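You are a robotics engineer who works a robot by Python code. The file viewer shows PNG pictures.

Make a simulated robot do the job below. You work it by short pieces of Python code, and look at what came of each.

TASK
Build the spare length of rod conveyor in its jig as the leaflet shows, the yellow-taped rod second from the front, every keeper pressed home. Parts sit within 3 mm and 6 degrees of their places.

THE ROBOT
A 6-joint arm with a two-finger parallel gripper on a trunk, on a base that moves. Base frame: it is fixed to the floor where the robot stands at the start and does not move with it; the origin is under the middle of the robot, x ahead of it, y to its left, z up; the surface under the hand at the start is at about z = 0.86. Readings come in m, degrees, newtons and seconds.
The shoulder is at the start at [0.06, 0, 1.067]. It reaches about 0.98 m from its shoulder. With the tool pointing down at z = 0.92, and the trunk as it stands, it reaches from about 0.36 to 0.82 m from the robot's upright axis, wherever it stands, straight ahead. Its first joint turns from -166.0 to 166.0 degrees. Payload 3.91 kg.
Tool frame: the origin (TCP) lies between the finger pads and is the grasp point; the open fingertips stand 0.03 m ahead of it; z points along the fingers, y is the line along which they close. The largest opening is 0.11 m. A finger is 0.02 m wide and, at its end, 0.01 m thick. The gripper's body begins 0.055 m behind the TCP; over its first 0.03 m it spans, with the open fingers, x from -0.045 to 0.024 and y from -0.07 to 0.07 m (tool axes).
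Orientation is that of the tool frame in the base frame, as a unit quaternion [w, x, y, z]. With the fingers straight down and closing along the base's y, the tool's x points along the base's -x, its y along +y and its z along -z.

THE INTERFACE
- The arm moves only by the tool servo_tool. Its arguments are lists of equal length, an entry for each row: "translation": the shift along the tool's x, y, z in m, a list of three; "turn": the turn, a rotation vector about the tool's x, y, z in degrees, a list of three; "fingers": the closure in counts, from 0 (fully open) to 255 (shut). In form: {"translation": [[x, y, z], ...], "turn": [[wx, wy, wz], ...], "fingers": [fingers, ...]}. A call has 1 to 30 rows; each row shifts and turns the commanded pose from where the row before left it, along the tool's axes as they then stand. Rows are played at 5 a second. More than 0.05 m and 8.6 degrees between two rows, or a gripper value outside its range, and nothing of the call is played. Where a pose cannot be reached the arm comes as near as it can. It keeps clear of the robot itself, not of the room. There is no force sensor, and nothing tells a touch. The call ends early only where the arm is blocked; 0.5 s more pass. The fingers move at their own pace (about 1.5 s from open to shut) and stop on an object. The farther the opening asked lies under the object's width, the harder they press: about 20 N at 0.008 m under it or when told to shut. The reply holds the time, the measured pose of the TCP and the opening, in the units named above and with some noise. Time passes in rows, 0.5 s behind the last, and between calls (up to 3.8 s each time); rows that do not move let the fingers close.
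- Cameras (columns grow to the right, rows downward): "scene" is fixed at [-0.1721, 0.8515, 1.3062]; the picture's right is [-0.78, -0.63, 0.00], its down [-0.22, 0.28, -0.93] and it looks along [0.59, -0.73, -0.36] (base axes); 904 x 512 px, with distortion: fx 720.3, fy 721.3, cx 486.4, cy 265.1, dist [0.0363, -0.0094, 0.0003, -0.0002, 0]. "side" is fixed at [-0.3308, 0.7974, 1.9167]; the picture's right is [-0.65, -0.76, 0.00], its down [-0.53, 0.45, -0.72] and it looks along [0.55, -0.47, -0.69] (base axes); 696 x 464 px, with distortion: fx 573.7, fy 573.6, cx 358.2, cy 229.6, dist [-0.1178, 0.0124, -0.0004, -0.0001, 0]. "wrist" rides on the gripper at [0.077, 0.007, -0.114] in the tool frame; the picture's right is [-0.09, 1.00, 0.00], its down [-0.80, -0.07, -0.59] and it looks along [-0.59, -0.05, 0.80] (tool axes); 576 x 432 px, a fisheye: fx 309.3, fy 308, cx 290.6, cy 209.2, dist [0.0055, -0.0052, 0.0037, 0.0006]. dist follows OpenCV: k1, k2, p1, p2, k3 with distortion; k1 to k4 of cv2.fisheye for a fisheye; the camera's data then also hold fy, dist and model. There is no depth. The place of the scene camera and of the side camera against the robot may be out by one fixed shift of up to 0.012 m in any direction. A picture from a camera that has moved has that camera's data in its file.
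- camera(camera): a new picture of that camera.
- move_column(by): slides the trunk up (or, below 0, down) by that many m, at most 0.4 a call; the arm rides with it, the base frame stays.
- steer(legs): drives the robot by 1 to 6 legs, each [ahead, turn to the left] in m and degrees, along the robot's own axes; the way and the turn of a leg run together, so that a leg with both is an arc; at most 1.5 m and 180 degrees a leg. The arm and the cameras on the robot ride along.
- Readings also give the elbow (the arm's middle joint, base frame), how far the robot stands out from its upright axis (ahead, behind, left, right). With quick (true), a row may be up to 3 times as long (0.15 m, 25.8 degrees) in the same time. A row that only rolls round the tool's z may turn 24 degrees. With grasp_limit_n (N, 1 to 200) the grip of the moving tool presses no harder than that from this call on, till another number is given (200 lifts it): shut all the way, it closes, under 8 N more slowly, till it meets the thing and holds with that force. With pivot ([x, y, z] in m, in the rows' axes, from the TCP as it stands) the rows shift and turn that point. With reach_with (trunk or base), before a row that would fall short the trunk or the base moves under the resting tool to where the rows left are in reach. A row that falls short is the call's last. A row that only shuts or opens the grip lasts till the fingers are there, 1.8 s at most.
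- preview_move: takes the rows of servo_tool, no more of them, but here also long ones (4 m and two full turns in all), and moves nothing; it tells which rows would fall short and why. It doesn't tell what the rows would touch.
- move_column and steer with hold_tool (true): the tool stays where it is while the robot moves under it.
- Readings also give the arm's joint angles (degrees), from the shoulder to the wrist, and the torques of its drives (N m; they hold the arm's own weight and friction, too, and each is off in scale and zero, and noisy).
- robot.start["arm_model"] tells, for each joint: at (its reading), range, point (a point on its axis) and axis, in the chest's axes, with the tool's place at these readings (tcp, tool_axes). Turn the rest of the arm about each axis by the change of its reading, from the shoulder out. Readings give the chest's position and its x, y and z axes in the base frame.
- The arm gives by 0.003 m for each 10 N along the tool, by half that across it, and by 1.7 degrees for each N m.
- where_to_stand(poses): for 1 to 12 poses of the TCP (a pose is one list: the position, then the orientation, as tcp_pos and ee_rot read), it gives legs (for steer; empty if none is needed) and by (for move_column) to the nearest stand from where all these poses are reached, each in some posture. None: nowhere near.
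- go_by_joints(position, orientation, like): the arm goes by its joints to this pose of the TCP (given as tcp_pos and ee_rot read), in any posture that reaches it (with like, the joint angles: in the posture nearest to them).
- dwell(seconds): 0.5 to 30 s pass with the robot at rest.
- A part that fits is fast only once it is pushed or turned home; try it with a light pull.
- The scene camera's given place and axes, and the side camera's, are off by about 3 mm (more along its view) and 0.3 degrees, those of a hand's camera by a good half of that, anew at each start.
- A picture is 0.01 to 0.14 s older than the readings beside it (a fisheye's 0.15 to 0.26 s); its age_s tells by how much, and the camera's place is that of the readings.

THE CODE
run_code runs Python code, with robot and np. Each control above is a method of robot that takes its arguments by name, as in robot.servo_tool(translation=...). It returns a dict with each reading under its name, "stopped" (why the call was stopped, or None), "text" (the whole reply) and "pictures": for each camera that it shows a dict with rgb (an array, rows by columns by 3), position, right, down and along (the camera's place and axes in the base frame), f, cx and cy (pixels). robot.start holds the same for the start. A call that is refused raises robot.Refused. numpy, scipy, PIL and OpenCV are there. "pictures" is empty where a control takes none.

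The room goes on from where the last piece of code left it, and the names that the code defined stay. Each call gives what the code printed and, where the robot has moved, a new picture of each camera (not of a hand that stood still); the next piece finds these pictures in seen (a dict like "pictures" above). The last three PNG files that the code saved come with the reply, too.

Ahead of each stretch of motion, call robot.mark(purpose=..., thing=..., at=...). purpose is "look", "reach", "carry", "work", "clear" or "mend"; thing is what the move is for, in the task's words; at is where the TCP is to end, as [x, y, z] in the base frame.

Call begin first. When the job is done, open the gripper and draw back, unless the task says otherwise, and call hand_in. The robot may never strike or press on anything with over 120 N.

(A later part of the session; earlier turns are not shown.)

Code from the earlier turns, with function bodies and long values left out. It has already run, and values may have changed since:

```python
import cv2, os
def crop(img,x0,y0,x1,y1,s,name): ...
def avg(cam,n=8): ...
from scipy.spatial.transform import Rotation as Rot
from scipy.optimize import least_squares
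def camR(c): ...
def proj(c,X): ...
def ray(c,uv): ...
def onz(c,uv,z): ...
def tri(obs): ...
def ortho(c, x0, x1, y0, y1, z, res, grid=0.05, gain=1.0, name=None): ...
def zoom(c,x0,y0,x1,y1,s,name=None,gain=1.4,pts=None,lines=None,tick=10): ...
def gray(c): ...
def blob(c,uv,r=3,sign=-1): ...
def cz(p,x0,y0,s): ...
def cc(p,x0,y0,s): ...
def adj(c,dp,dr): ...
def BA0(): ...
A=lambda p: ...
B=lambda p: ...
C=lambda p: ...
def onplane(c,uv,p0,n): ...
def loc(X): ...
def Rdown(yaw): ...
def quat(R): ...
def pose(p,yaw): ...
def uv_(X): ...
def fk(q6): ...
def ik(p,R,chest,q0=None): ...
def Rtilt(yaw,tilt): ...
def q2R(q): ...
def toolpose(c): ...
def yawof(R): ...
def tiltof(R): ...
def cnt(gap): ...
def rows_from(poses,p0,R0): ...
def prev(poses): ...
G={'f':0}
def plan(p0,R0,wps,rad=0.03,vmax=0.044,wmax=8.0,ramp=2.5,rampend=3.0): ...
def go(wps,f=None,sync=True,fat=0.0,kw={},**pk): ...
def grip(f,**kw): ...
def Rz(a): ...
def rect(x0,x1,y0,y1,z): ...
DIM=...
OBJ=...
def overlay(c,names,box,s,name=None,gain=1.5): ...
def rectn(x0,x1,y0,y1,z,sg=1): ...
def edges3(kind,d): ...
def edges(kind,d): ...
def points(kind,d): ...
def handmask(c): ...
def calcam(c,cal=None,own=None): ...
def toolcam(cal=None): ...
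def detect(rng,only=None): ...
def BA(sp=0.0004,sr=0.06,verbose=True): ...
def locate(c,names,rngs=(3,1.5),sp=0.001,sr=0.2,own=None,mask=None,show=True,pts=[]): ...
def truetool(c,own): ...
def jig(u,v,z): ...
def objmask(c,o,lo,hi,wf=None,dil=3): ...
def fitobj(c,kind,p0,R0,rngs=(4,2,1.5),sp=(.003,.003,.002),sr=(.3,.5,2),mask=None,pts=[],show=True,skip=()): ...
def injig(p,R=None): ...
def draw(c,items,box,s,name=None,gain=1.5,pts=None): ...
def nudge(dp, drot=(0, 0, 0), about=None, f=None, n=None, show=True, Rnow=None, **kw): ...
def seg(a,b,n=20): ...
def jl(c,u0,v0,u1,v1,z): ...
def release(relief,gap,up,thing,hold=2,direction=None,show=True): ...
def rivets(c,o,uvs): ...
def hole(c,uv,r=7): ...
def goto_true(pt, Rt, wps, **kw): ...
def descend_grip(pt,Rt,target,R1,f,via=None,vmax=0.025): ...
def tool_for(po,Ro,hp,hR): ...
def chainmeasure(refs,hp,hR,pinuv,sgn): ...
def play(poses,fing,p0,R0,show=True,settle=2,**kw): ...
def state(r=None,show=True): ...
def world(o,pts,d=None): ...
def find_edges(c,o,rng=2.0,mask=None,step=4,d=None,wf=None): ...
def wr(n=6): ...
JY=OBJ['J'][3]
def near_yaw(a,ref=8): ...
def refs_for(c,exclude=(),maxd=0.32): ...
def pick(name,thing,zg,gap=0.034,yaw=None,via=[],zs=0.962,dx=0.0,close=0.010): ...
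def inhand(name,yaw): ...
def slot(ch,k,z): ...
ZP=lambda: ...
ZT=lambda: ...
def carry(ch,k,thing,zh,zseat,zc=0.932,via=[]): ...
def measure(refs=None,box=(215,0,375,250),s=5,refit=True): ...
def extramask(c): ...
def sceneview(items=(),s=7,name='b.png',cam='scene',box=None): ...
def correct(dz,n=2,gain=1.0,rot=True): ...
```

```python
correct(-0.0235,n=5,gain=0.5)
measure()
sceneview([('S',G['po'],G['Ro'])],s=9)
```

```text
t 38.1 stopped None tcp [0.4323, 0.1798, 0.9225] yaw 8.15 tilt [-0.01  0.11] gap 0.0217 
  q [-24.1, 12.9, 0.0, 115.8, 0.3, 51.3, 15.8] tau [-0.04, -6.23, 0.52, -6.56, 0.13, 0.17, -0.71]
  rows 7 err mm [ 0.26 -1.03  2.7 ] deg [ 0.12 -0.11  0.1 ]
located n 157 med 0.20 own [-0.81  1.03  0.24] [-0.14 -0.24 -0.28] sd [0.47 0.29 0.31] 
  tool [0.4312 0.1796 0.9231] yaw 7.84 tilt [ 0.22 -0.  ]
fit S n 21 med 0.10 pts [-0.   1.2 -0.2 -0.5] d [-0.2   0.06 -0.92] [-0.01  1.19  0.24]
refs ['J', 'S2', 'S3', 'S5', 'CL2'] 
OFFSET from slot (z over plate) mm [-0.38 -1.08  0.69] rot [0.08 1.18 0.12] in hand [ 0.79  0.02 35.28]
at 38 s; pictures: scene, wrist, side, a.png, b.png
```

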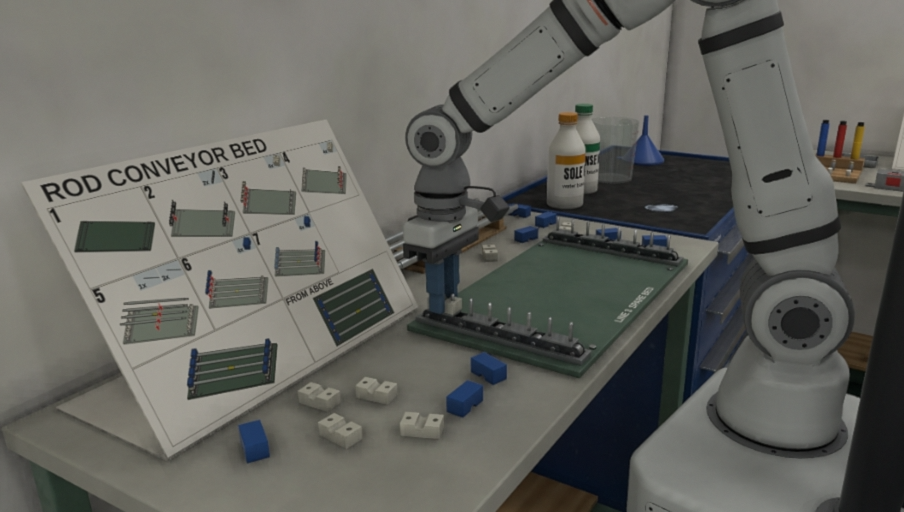

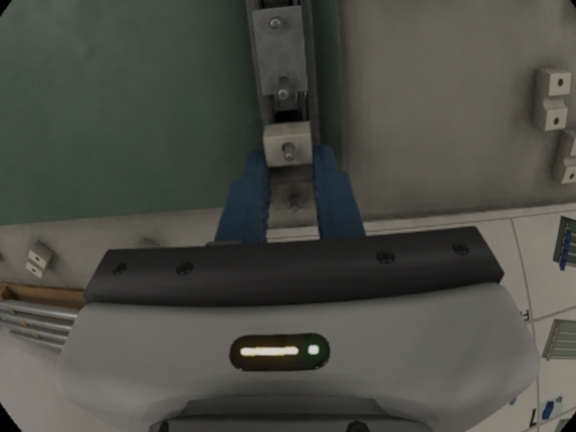

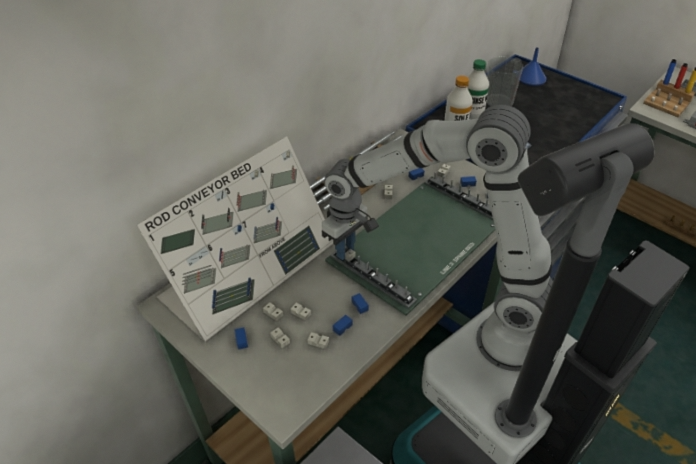

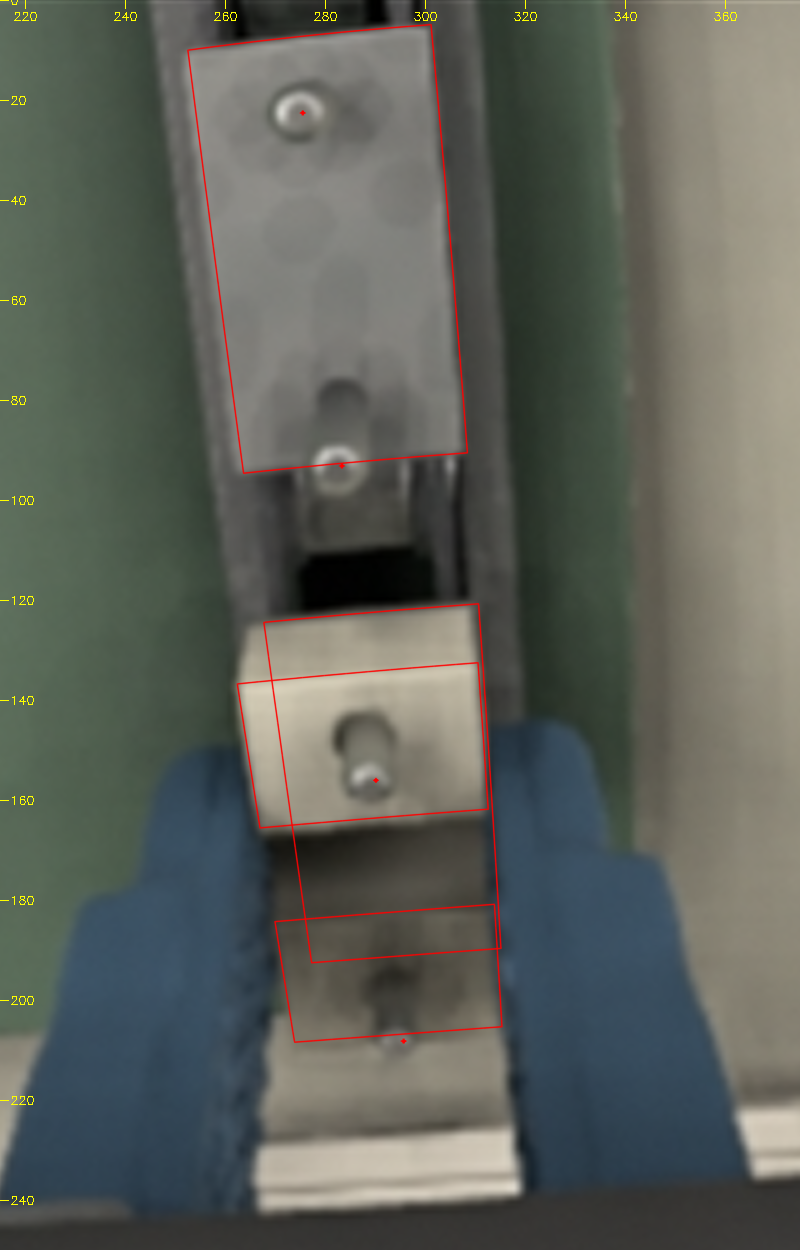

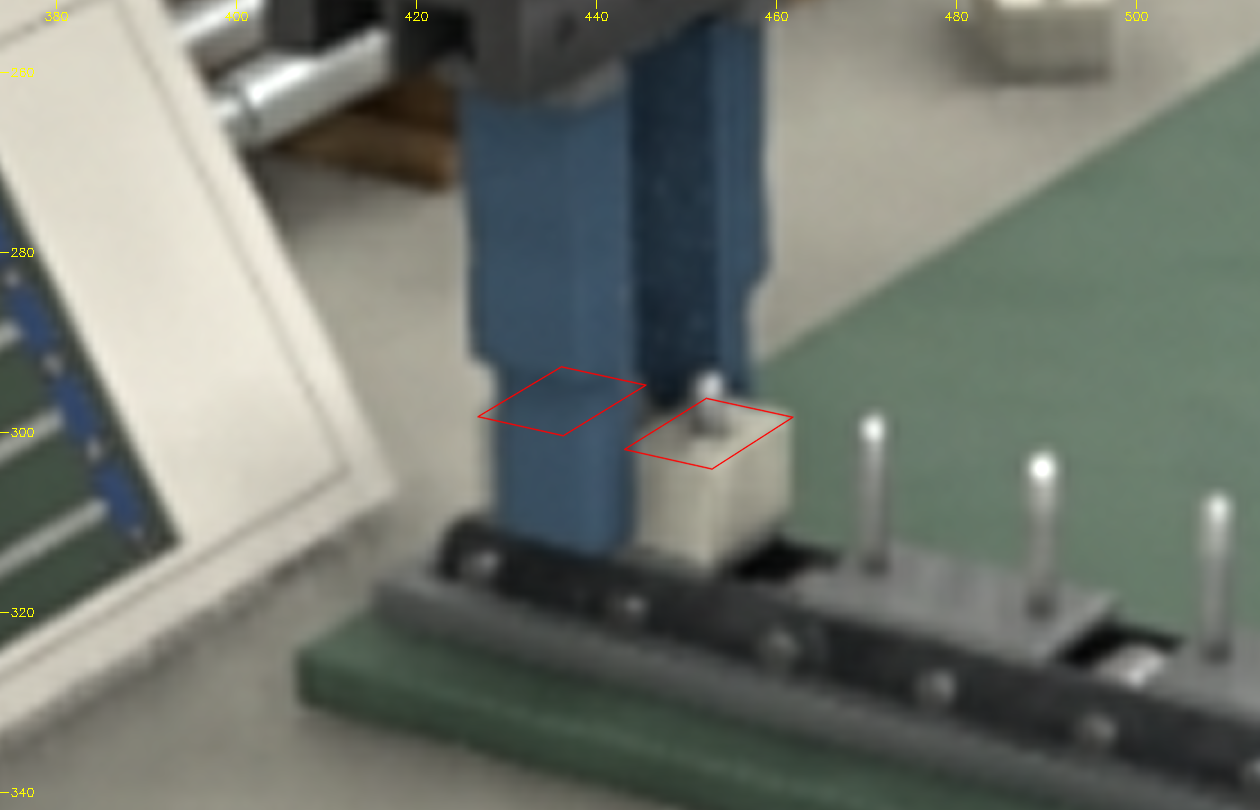

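```python
def after(name,kind,z,s=9):
    ch,k=G['slot'];po,Ro=slot(ch,k,0);OBJ[name]=[kind,po[0],po[1],OBJ[ch][3],z]
    Wc=wr();c=calcam(Wc);refs=refs_for(c,exclude=[name])
    m=handmask(Wc)|objmask(c,OBJ[name],(-.0225,-.012,0),(.0225,.012,0.025),dil=3)|extramask(c)
    own=locate(Wc,refs,mask=m,rngs=(4,2,1.5),sp=0.001,sr=0.35);c=calcam(Wc,own=own);G['true']=truetool(Wc,own);G['Wc']=Wc;G['own']=own
    po,Ro=fitobj(c,kind,world(OBJ[name],[0,0,0]),Rz(OBJ[name][3]),sp=(.001,.001,.002),sr=(.5,.5,1),rngs=(3,1.5))
    ps,Rs=slot(ch,k,ZP());print('PLACED',np.round(Rs.T@(po-ps)*1000,2),np.round(np.degrees(Rot.from_matrix(Rs.T@Ro).as_rotvec()),2))
    draw(c,[(OBJ[n][0],world(OBJ[n],[0,0,0]),Rz(OBJ[n][3])) for n in refs+[name] if n!='J'],(215,0,375,250),5,'a.png',pts=proj(c,world(OBJ[ch],points('C',DIM))),gain=1.7)
    sceneview([(kind,world(OBJ[name],[0,0,0]),Rz(OBJ[name][3]))],s=s)
release([0,0,0.003],0.034,0.04,'saddle')
after('PL3','S',DIM['fl']+DIM['cH'])
```

```text
t 40.0 stopped None tcp [0.4326, 0.1821, 0.9604] yaw 8.15 tilt [-0.01  0.11] gap 0.0346 
  q [-24.3, 9.9, 0.0, 112.9, 0.3, 57.1, 16.1] tau [-0.19, -10.02, 0.42, -11.07, 0.1, 0.28, -0.56]
  rows 9 err mm [ 0.3  2.3 -2.1] deg [0. 0. 0.]
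located n 179 med 0.20 own [-1.74  0.52  0.09] [-0.05 -0.12 -0.27] sd [0.38 0.25 0.28] 
  tool [0.4303 0.1816 0.9607] yaw 7.86 tilt [0.11 0.09]
fit S n 52 med 0.11 pts [] d [ 0.07 -1.22  0.8 ] [ 0.08  0.09 -0.24]
PLACED [ 0.07 -1.22  0.8 ] [ 0.08  0.09 -0.24]
at 40 s; pictures: scene, wrist, side, a.png, b.png
```

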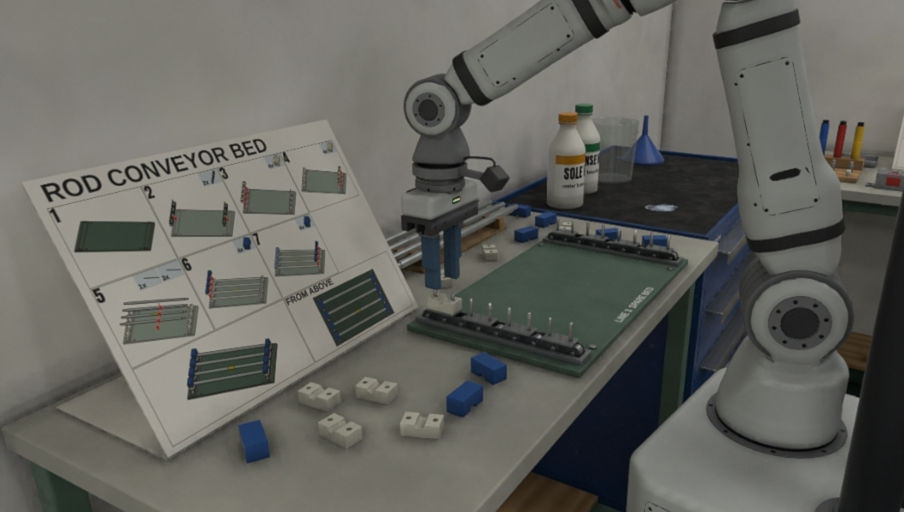

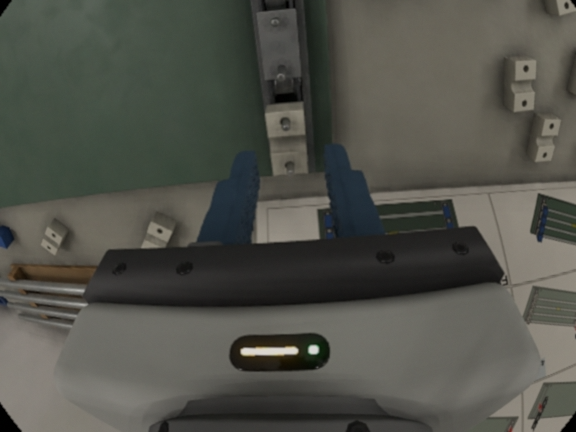

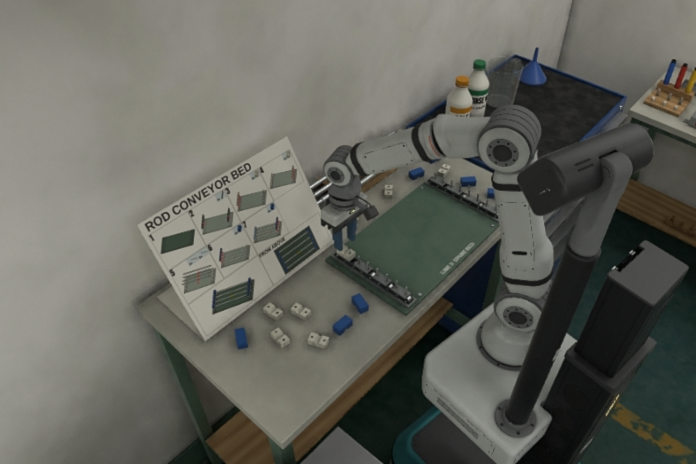

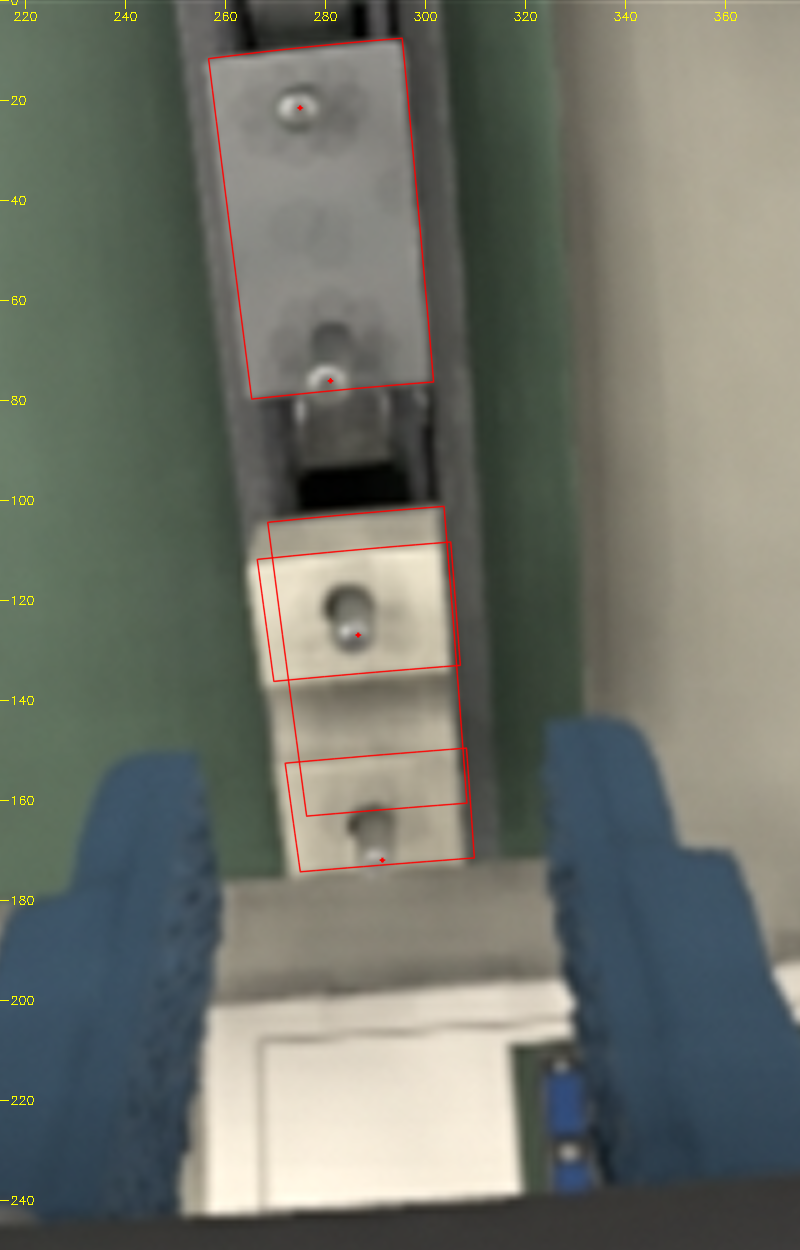

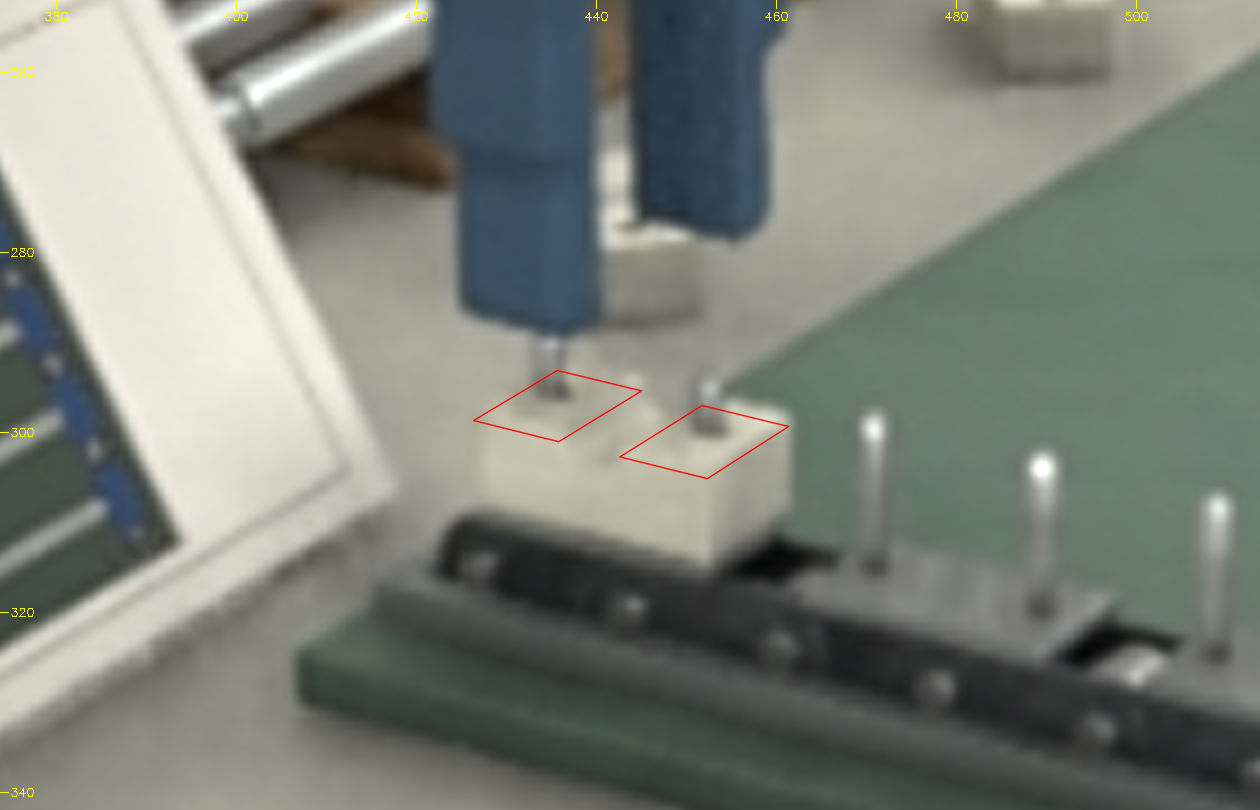

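```python
ONCH={'CL2':['PL3'],'CR2':[]};RODS=[]
def boxof(n):
    k=OBJ[n][0]
    return {'S':((-.0215,-.0115,0),(.0215,.0115,.0155)),'K':((-.0215,-.0115,0),(.0215,.0115,.0195)),'C':((-.118,-.011,0),(.118,.011,.02))}[k]
def rodmask(c):
    m=np.zeros(c['rgb'].shape[:2],np.uint8)
    for a,b in RODS:
        X=np.linspace(a,b,60);u=proj(c,X);d=np.linalg.norm(X-c['position'],axis=1)
        for i in range(59):
            if np.abs(u[i]).max()<1500: cv2.line(m,tuple(np.round(u[i]).astype(int)),tuple(np.round(u[i+1]).astype(int)),1,int(0.015*c['f']/d[i]*1.15)+3)
    return m
def locate2(c,names,mask,rngs=(4,2,1.5),sp=0.001,sr=0.35,mv=(0.0004,0.25),show=True,update=True):
    own=np.zeros(6);mov=[n for n in names if OBJ[n][0]=='C' or n[0] in 'PQ'];x=np.zeros(6+3*len(mov))
    EE={kind:np.array([(a,b) for a,b,n in edges3(kind,DIM)]) for kind in 'KSCJ'}
    def ob(n,x):
        o=list(OBJ[n])
        if n in mov:
            i=6+3*mov.index(n);o[1]+=x[i];o[2]+=x[i+1];o[3]+=np.degrees(x[i+2])
        return o
    sig=np.r_[[sp]*3,[np.radians(sr)]*3,np.ravel([[mv[0],mv[0],np.radians(mv[1])] if OBJ[n][0]=='C' else [0.0005,0.0005,np.radians(1)] for n in mov])]
    for rng in rngs:
        cc_=calcam(c,own=x[:6]);es={};base=mask|rodmask(cc_)
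        tops={n:objmask(cc_,OBJ[n],*boxof(n)) for ch in ONCH for n in ONCH[ch] if np.linalg.norm(np.array(OBJ[n][1:3])-cc_['position'][:2])<0.3}
        mt=base.copy()
        for t in tops.values(): mt|=t
        for n in names:
            m=mt
            if n=='J':
                for ch in ONCH:
                    if np.linalg.norm(np.array(OBJ[ch][1:3])-cc_['position'][:2])<0.3: m=m|objmask(cc_,OBJ[ch],*boxof(ch))
            elif n in tops:
                m=base.copy()
                for n2,t in tops.items():
                    if n2!=n and (OBJ[n2][4]>OBJ[n][4]+0.005): m|=t
            e=find_edges(cc_,ob(n,x),rng,m)
            if len(e): E=EE[OBJ[n][0]][e[:,0].astype(int)];es[n]=(e,E[:,0]+(E[:,1]-E[:,0])*e[:,1:2])
        def f(x):
            q=calcam(c,own=x[:6]);r=[x/sig];f.res={}
            for n,(e,X) in es.items():
                res=((proj(q,world(ob(n,x),X))-e[:,2:4])*e[:,4:6]).sum(1);f.res[n]=res
                r.append(np.sign(res)*np.sqrt(np.log1p((res/0.4)**2))*min(0.8,np.sqrt(30/len(e))))
            return np.concatenate(r)
        s=least_squares(f,x,x_scale=0.001);x=s.x
    f(x);own=x[:6];p,R=truetool(c,own)
    if show:
        print('located',{n:(len(r),round(float(np.median(np.abs(r))),2)) for n,r in f.res.items()},'\n  own',np.round(own[:3]*1000,2),np.round(np.degrees(own[3:]),2),'sd',np.round(np.sqrt(np.diag(np.linalg.inv(s.jac.T@s.jac)))[:3]*1000,2),'tool',p,'yaw %.2f'%yawof(R),'tilt',np.round(tiltof(R),2))
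        print('  moved',{n:np.round([x[6+3*i]*1000,x[7+3*i]*1000,np.degrees(x[8+3*i])],2).tolist() for i,n in enumerate(mov) if n in es})
    if update:
        new={n:ob(n,x) for n in mov};OBJ.update(new)
    return own
ZS=lambda:DIM['fl']+DIM['cH']+0.0006
def measure(refs=None,box=(215,0,375,250),s=5,refit=True):
    hp,hR,kind=G['hp'],G['hR'],G['kind'];ch,k=G['slot']
    Wc=wr();c=calcam(Wc);p,R=truetool(Wc,np.zeros(6))
    m=handmask(Wc)|objmask(c,None,(-.0225,-.012,0),(.0225,.012,0.015 if kind=='S' else 0.02),wf=lambda X:X@(R@hR).T+p+R@hp,dil=5)
    refs=refs or refs_for(c)
    own=locate2(Wc,refs,m);c=calcam(Wc,own=own);p,R=truetool(Wc,own)
    po,Ro=p+R@hp,R@hR;pts=[]
    if refit:
        if kind=='S':
            for X in points('S',DIM): pts.append((X,hole(Wc,proj(c,Ro@X+po),8)))
        po,Ro=fitobj(c,kind,po,Ro,pts=pts,sp=(.001,.0005,.0005),sr=(.2,.5,.4),rngs=(2,1.5))
    ps,Rs=slot(ch,k,DIM['zt']+ZS());e=Rs.T@(po-ps);a=np.degrees(Rot.from_matrix(Rs.T@Ro).as_rotvec())
    print('OFFSET from slot (z over plate) mm',np.round(e*1000,2),'rot',np.round(a,2),'in hand',np.round(R.T@(po-p)*1000,2))
    draw(c,[(kind,po,Ro)]+[(OBJ[n][0],world(OBJ[n],[0,0,0]),Rz(OBJ[n][3])) for n in refs if n!='J'],box,s,'a.png',pts=proj(c,world(OBJ[ch],points('C',DIM))),gain=1.7)
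    G.update(e=e,a=a,po=po,Ro=Ro,Rs=Rs,true=(p,R),Wc=Wc,own=own);return e,a
def after(name,kind,z,s=9,Wc=None):
    ch,k=G['slot'];po,Ro=slot(ch,k,0);OBJ[name]=[kind,po[0],po[1],OBJ[ch][3],z]
    if name not in ONCH[ch]: ONCH[ch].append(name)
    Wc=Wc or wr();c=calcam(Wc);refs=refs_for(c)
    own=locate2(Wc,refs,handmask(Wc),mv=(0.0005,0.3));c=calcam(Wc,own=own);G['true']=truetool(Wc,own);G['Wc']=Wc;G['own']=own
    po,Ro=fitobj(c,kind,world(OBJ[name],[0,0,0]),Rz(OBJ[name][3]),sp=(.001,.001,.002),sr=(.5,.5,1),rngs=(3,1.5),mask=handmask(Wc)|rodmask(c))
    ps,Rs=slot(ch,k,DIM['zt']+z);print('PLACED',np.round(Rs.T@(po-ps)*1000,2),np.round(np.degrees(Rot.from_matrix(Rs.T@Ro).as_rotvec()),2),'chain',injig(world(OBJ[ch],[0,0,0]))[:2],round(OBJ[ch][3]-JY,2))
    draw(c,[(OBJ[n][0],world(OBJ[n],[0,0,0]),Rz(OBJ[n][3])) for n in refs if n!='J'],(215,0,375,250),5,'a.png',pts=proj(c,world(OBJ[ch],points('C',DIM))),gain=1.7)
    sceneview([(kind,world(OBJ[name],[0,0,0]),Rz(OBJ[name][3]))],s=s)
def inhand(name,yaw):
    o=OBJ[name];Wg=wr();c=calcam(Wg);kind=o[0]
    m=handmask(Wg)|objmask(c,o,(-.024,-.013,0),(.024,.013,.02),dil=3)
    refs=refs_for(c);own=locate2(Wg,refs,m,update=False,mv=(0.0002,0.1));c=calcam(Wg,own=own);p,R=truetool(Wg,own)
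    po=world(o,[0,0,0]);q=R.T@(po-p);q[1]=0;po=p+R@q;po[2]=DIM['zt'];Ro=Rz(yawof(R))
    pts=[]
    if kind=='S':
        for X in points('S',DIM): pts.append((X,hole(Wg,proj(c,Ro@X+po),8)))
    po,Ro=fitobj(c,kind,po,Ro,pts=pts,sp=(.003,.001,.0005),sr=(.3,.3,.7),rngs=(4,2,1.5))
    hp=R.T@(po-p);hR=R.T@Ro
    print('IN HAND',np.round(hp*1000,2),np.degrees(Rot.from_matrix(np.diag([-1,1,-1.])@hR).as_rotvec()))
    draw(c,[(kind,po,Ro)],(230,90,350,250),4,'c.png',pts=[u for X,u in pts] or None)
    G.update(hp=hp,hR=hR,kind=kind,name=name,true=(p,R),Wg=Wg)
after('PL3','S',ZS(),Wc=G['Wc'])
pick('S2','saddle',0.8907)
```

```text
located {'J': (77, 0.13), 'S2': (21, 0.06), 'S3': (22, 0.04), 'S5': (6, 0.14), 'S6': (9, 0.04), 'CL2': (50, 0.22), 'PL3': (38, 0.14)} 
  own [-1.08 -0.01 -0.14] [ 0.05 -0.08 -0.13] sd [0.43 0.24 0.25] tool [0.4309 0.1814 0.9604] yaw 8.00 tilt [0.07 0.19]
  moved {'CL2': [0.62, -0.46, -0.12], 'PL3': [0.72, -1.25, -0.11]}
fit S n 53 med 0.10 pts [] d [ 0.03 -0.03 -0.03] [ 0.01  0.11 -0.03]
PLACED [ 0.02 -0.64 -0.03] [ 0.01  0.11 -0.02] chain [-0.0003  0.1948] -0.02
t 43.3 stopped None tcp [0.3748, 0.3604, 0.8897] yaw 17.25 tilt [-0.08 -0.24] gap 0.0214 
  q [-46.5, 22.5, 0.0, 107.2, -0.2, 50.5, 29.2] tau [-0.28, -12.72, 0.19, -10.01, -0.01, 0.28, -0.55]
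  rows 13 err mm [-0.62 -0.67 -1.  ] deg [-0.24  0.08 -0.1 ]
located {'J': (3, 0.2), 'K1': (40, 0.28), 'K3': (16, 0.2), 'S3': (2, 0.44), 'S4': (34, 0.14), 'S5': (20, 0.07), 'PL3': (6, 0.14)} 
  own [ 0.2  -0.25  0.06] [ 0.06 -0.03 -0.02] sd [0.2  0.17 0.09] tool [0.3743 0.3596 0.8898] yaw 17.27 tilt [-0.05 -0.19]
  moved {'PL3': [0.19, -0.31, -0.39]}
fit S n 27 med 0.20 pts [-0.  -0.1 -0.  -0.1] d [ 0.08 -0.1  -0.52] [0.02 0.24 0.02]
IN HAND [-0.74 -0.1  32.93] [0.1805 0.1375 0.0164]
at 43 s; pictures: scene, wrist, side, a.png, b.png, c.png
```

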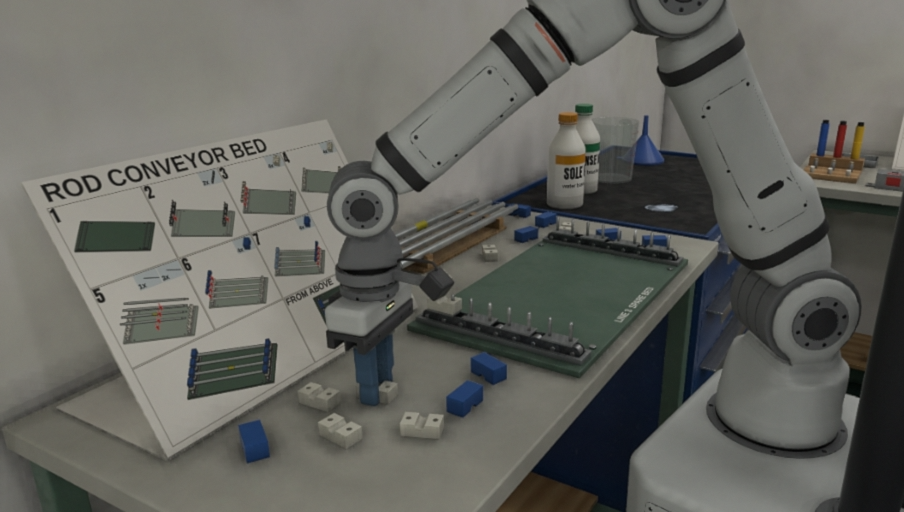

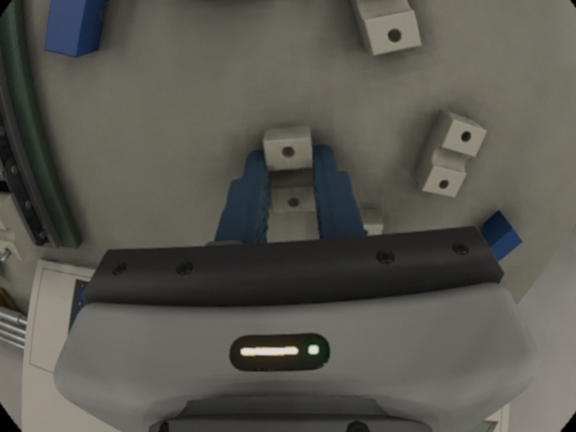

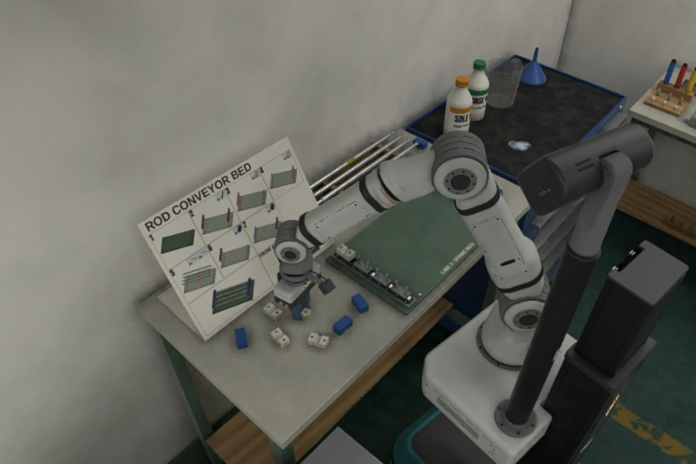

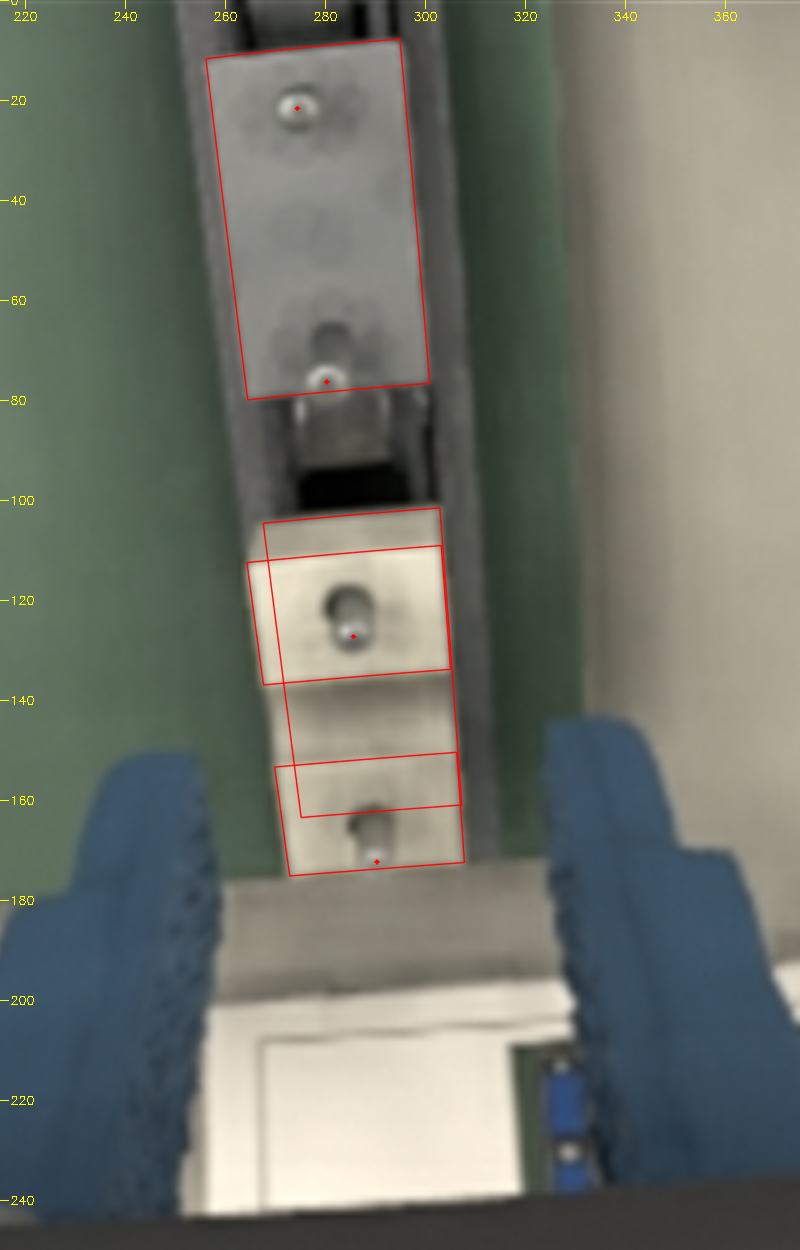

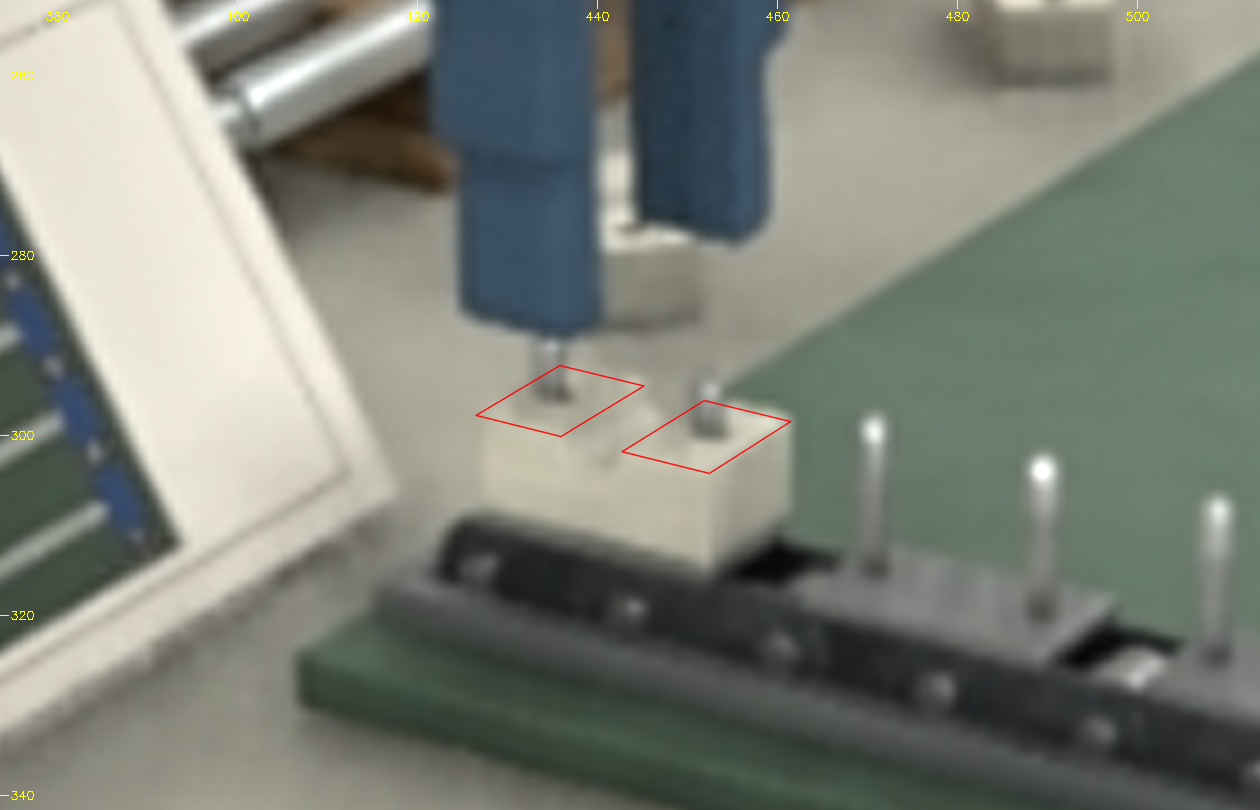

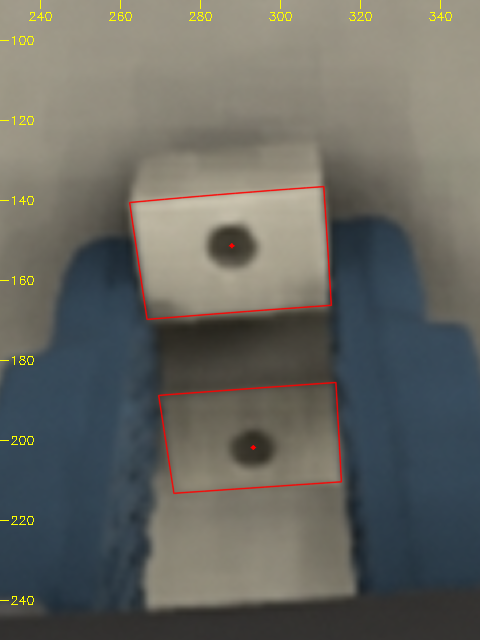

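```python
def small(name,f):
    im=cv2.imread(name);cv2.imwrite(name,cv2.resize(im,None,fx=f,fy=f,interpolation=cv2.INTER_AREA))
def compose(names,out='v.png',h=560):
    ims=[]
    for n in names:
        if os.path.exists(n):
            im=cv2.imread(n);ims.append(cv2.resize(im,(int(im.shape[1]*h/im.shape[0]),h),interpolation=cv2.INTER_AREA));os.remove(n)
    cv2.imwrite(out,np.hstack(ims))
def engage(zto,gain=0.85):
    e,a,Rs=G['e'],G['a'],G['Rs'];p,R=G.pop('true')
    Q=Rot.from_rotvec(np.radians(Rs@(-a*[0,0,1]))).as_matrix();lat=Rs@[-e[0]*gain,-e[1]*gain,0]
    p1=G['po']+Q@(p-G['po'])+lat;dz=zto-e[2]
    poses=[(p1+[0,0,dz*t],Q@R) for t in (0.08,0.35,0.68,1.0)]
    play(poses,G['f'],p,R);return measure()
PINOUT=0.0253
def seat(extra=0.0015,n=4):
    e,Rs=G['e'],G['Rs'];G.pop('true',None)
    nudge(Rs@[-e[0]*0.4,-e[1]*0.4,-e[2]-extra],n=n)
def set_saddle(ch,k,name,e0=None):
    e,a=(G['e'],G['a'])
    if np.hypot(e[0],e[1])>0.0028 or e[2]<PINOUT+0.0008: print('STOP: offset');return False
    e,a=engage(PINOUT-0.0055)
    if e[2]>PINOUT-0.003: print('STOP: not engaged');return False
    seat();r=G['r'];zb=state(show=False)[0][2]-G['hp'][2]-DIM['zt']-ZS();print('seat height by readings mm',round(zb*1000,1))
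    if zb>0.0022: print('STOP: not seated');return False
    release([0,0,max(0,zb+0.0015)],0.034,0.04,'saddle');after(name,'S',ZS());return True
carry('CL2',2,'saddle',ZT()+0.0045,ZP())
set_saddle('CL2',2,'PL2')
compose(['a.png','b.png'])
```

```text
t 45.6 stopped None tcp [0.3747, 0.1718, 0.9538] yaw 7.80 tilt [-0.11 -0.12] gap 0.0214 
  q [-26.7, 3.3, 0.0, 122.6, -0.2, 54.2, 19.1] tau [-0.06, -7.96, 0.26, -10.63, 0.21, 0.21, -0.61]
  rows 11 err mm [ 0.99 -0.84  3.36] deg [ 0.04  0.27 -0.11]
located {'J': (61, 0.14), 'K1': (54, 0.06), 'K2': (44, 0.11), 'S3': (19, 0.1), 'S4': (1, 0.02), 'S5': (16, 0.09), 'CL2': (69, 0.18), 'PL3': (1, 0.03)} 
  own [-0.31  0.64 -0.48] [-0.13 -0.11 -0.07] sd [0.31 0.17 0.16] tool [0.3738 0.1715 0.9535] yaw 7.76 tilt [ 0.08 -0.27]
  moved {'CL2': [-0.12, -0.07, -0.02], 'PL3': [0.0, -0.04, -0.02]}
fit S n 16 med 0.23 pts [-0.  -0.2 -0.  -0.3] d [-0.04 -0.06  0.19] [-0.   -0.29  0.02]
OFFSET from slot (z over plate) mm [ 0.86 -0.73 33.04] rot [-0.1  -0.2  -0.11] in hand [-0.71 -0.16 32.74]
t 46.9 stopped None tcp [0.3737, 0.1712, 0.9393] yaw 8.38 tilt [ 0.01 -0.11] gap 0.0214 
  q [-26.8, 4.2, 0.0, 123.9, -0.2, 52.0, 18.7] tau [-0.05, -7.62, 0.36, -10.64, 0.14, 0.32, -0.56]
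  rows 6 err mm [-0.1  -1.4  -0.93] deg [0.16 0.08 0.51]
located {'J': (58, 0.14), 'K1': (57, 0.08), 'K2': (45, 0.12), 'S3': (20, 0.07), 'S5': (11, 0.09), 'CL2': (68, 0.18), 'PL3': (3, 0.03)} 
  own [-0.72  1.45  0.33] [-0.1  -0.1  -0.06] sd [0.32 0.21 0.18] tool [0.3724 0.1718 0.9398] yaw 8.30 tilt [ 0.09 -0.24]
  moved {'CL2': [-0.12, -0.04, 0.05], 'PL3': [0.0, -0.0, -0.03]}
fit S n 28 med 0.14 pts [ 0.  -0.3 -0.1 -0.3] d [-0.03 -0.06  0.01] [-0.01 -0.02  0.06]
OFFSET from slot (z over plate) mm [-0.38 -0.24 19.15] rot [-0.08  0.06  0.42] in hand [-0.71 -0.17 32.92]
t 48.2 stopped None tcp [0.3749, 0.1721, 0.9212] yaw 8.26 tilt [-0.11 -0.12] gap 0.0214 
  q [-26.8, 5.9, 0.0, 125.3, -0.2, 48.9, 18.6] tau [0.45, -6.97, 0.19, -7.76, -0.13, 0.25, -0.6]
  rows 6 err mm [1.06 0.78 2.55] deg [-0.01  0.11 -0.11]
seat height by readings mm 0.6
t 50.1 stopped None tcp [0.3736, 0.1713, 0.9591] yaw 8.26 tilt [-0.11 -0.12] gap 0.0345 
  q [-26.7, 2.6, 0.0, 122.3, -0.2, 55.2, 18.6] tau [0.11, -6.89, 0.32, -10.63, 0.14, 0.22, -0.62]
  rows 9 err mm [-1.3 -0.8 -2.1] deg [ 0. -0. -0.]
located {'J': (95, 0.16), 'K1': (53, 0.05), 'K2': (43, 0.1), 'S3': (19, 0.06), 'S4': (5, 0.05), 'S5': (24, 0.13), 'CL2': (51, 0.11), 'PL3': (18, 0.09), 'PL2': (39, 0.11)} 
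  own [-0.89  0.16 -0.17] [-0.03 -0.17 -0.05] sd [0.32 0.19 0.19] tool [0.3722 0.1707 0.9592] yaw 8.22 tilt [ 0.1  -0.18]
  moved {'CL2': [-0.02, -0.01, 0.05], 'PL3': [0.0, -0.08, 0.12], 'PL2': [0.48, -0.57, -0.05]}
fit S n 54 med 0.09 pts [] d [-0.16  0.02  0.56] [ 0.03 -0.16 -0.01]
PLACED [ 0.26 -0.63  0.56] [ 0.03 -0.16 -0.11] chain [-0.0006  0.1947] 0.06
at 50 s; pictures: scene, wrist, side, v.png
```

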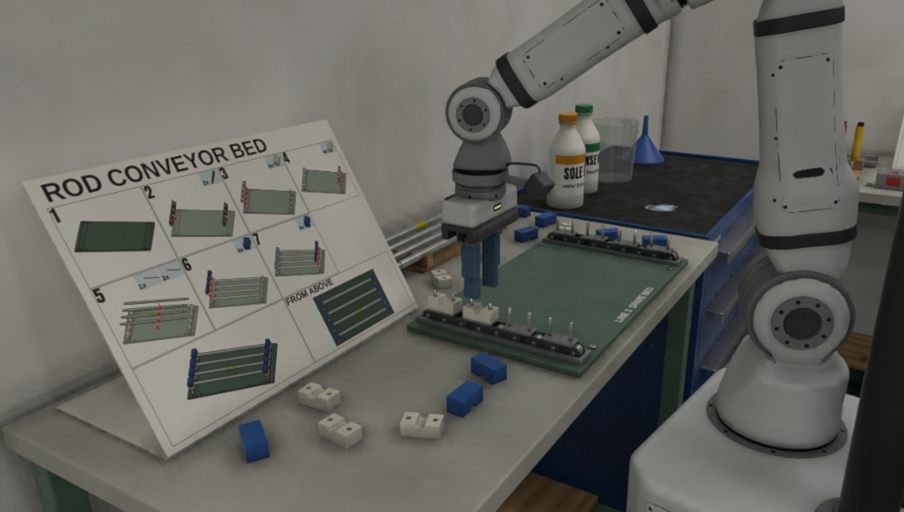

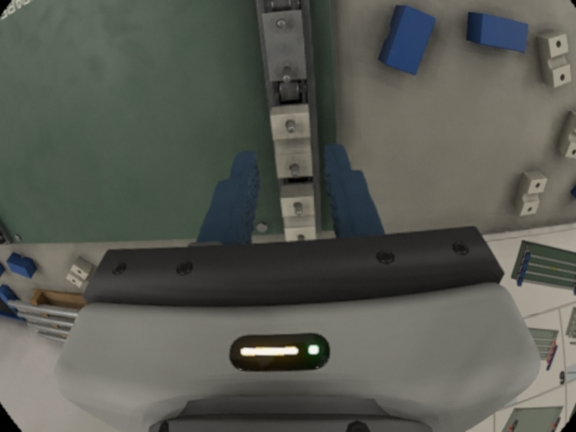

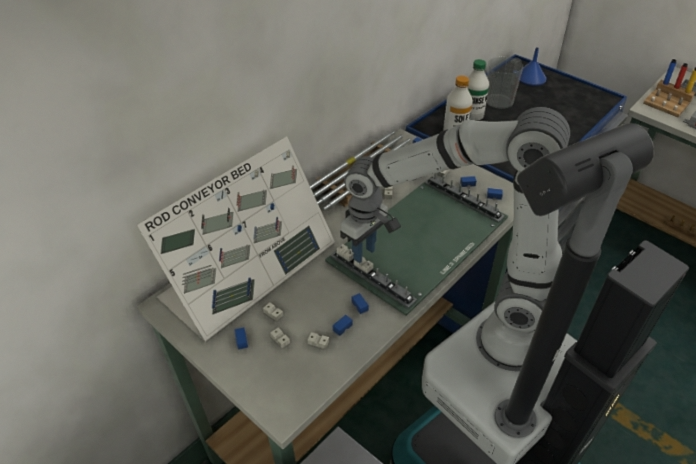

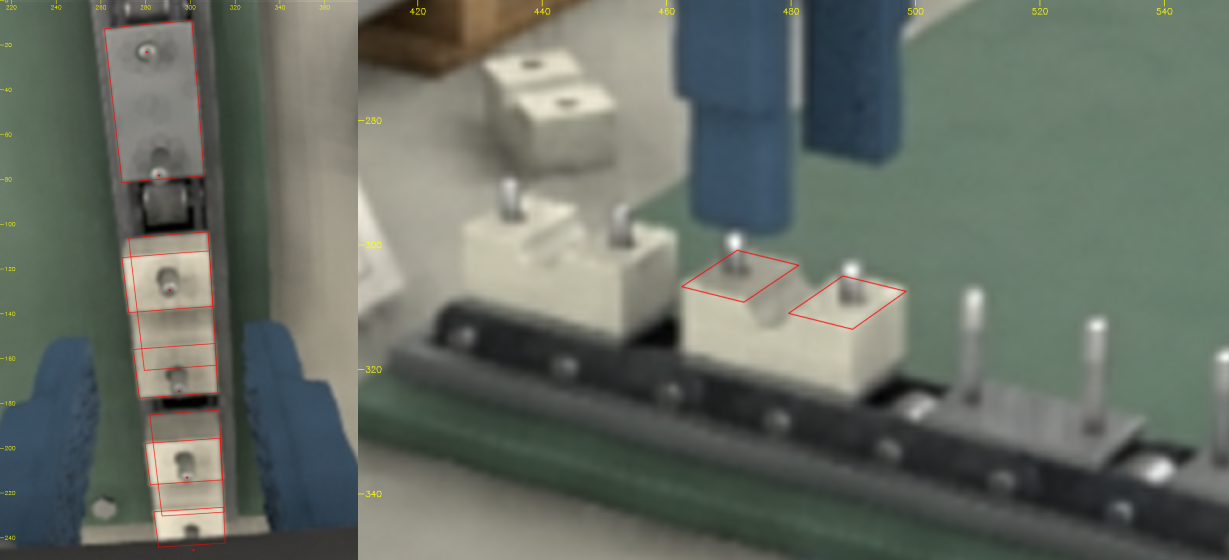

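```python
import io,contextlib,traceback
@contextlib.contextmanager
def quiet(keep=('OFFSET','PLACED','STOP','IN HAND','seat','t ','ROD','PRESS','KEEP')):
    b=io.StringIO()
    try:
        with contextlib.redirect_stdout(b): yield
    finally:
        G['out']=b.getvalue();print('\n'.join(l for l in G['out'].split('\n') if l.startswith(keep)))
def saddle(src,ch,k,name,pickvia=[],via=[],yaw=None):
    with quiet():
        pick(src,'saddle',0.8907,via=pickvia,yaw=yaw)
        if not(0.019<G['r']['finger_gap']<0.024) or abs(G['hp'][0])>0.004: print('STOP: grasp');return False
        carry(ch,k,'saddle',ZT()+0.0045,ZP(),via=via)
        ok=set_saddle(ch,k,name)
    compose(['c.png','a.png','b.png'],h=460);return ok
saddle('S3','CL2',1,'PL1')
```

```text
t 53.8 stopped None tcp [0.4159, 0.4107, 0.8919] yaw 11.14 tilt [-0.1  -0.13] gap 0.0214 
IN HAND [ 0.37 -0.08 34.43] [0.1421 0.1163 0.1086]
t 56.5 stopped None tcp [0.315, 0.1623, 0.9512] yaw 7.57 tilt [0.23 0.02] gap 0.0214 
OFFSET from slot (z over plate) mm [-2.14 -0.65 30.88] rot [-0.03 -0.67 -0.24] in hand [ 0.4  -0.11 34.31]
t 57.8 stopped None tcp [0.3172, 0.1632, 0.9393] yaw 7.57 tilt [0.11 0.12] gap 0.0214 
OFFSET from slot (z over plate) mm [ 0.34 -0.32 18.96] rot [ 0.03 -0.48 -0.16] in hand [ 0.4  -0.12 34.41]
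t 59.1 stopped None tcp [0.3201, 0.1643, 0.9234] yaw 7.57 tilt [0.11 0.01] gap 0.0214 
seat height by readings mm 1.3
t 61.0 stopped None tcp [0.3191, 0.164, 0.9648] yaw 7.57 tilt [0.11 0.12] gap 0.0346 
PLACED [-0.   -0.17  0.87] [ 0.   -0.14 -0.46] chain [0.0003 0.1947] -0.02
at 61 s; pictures: scene, wrist, side, v.png
```

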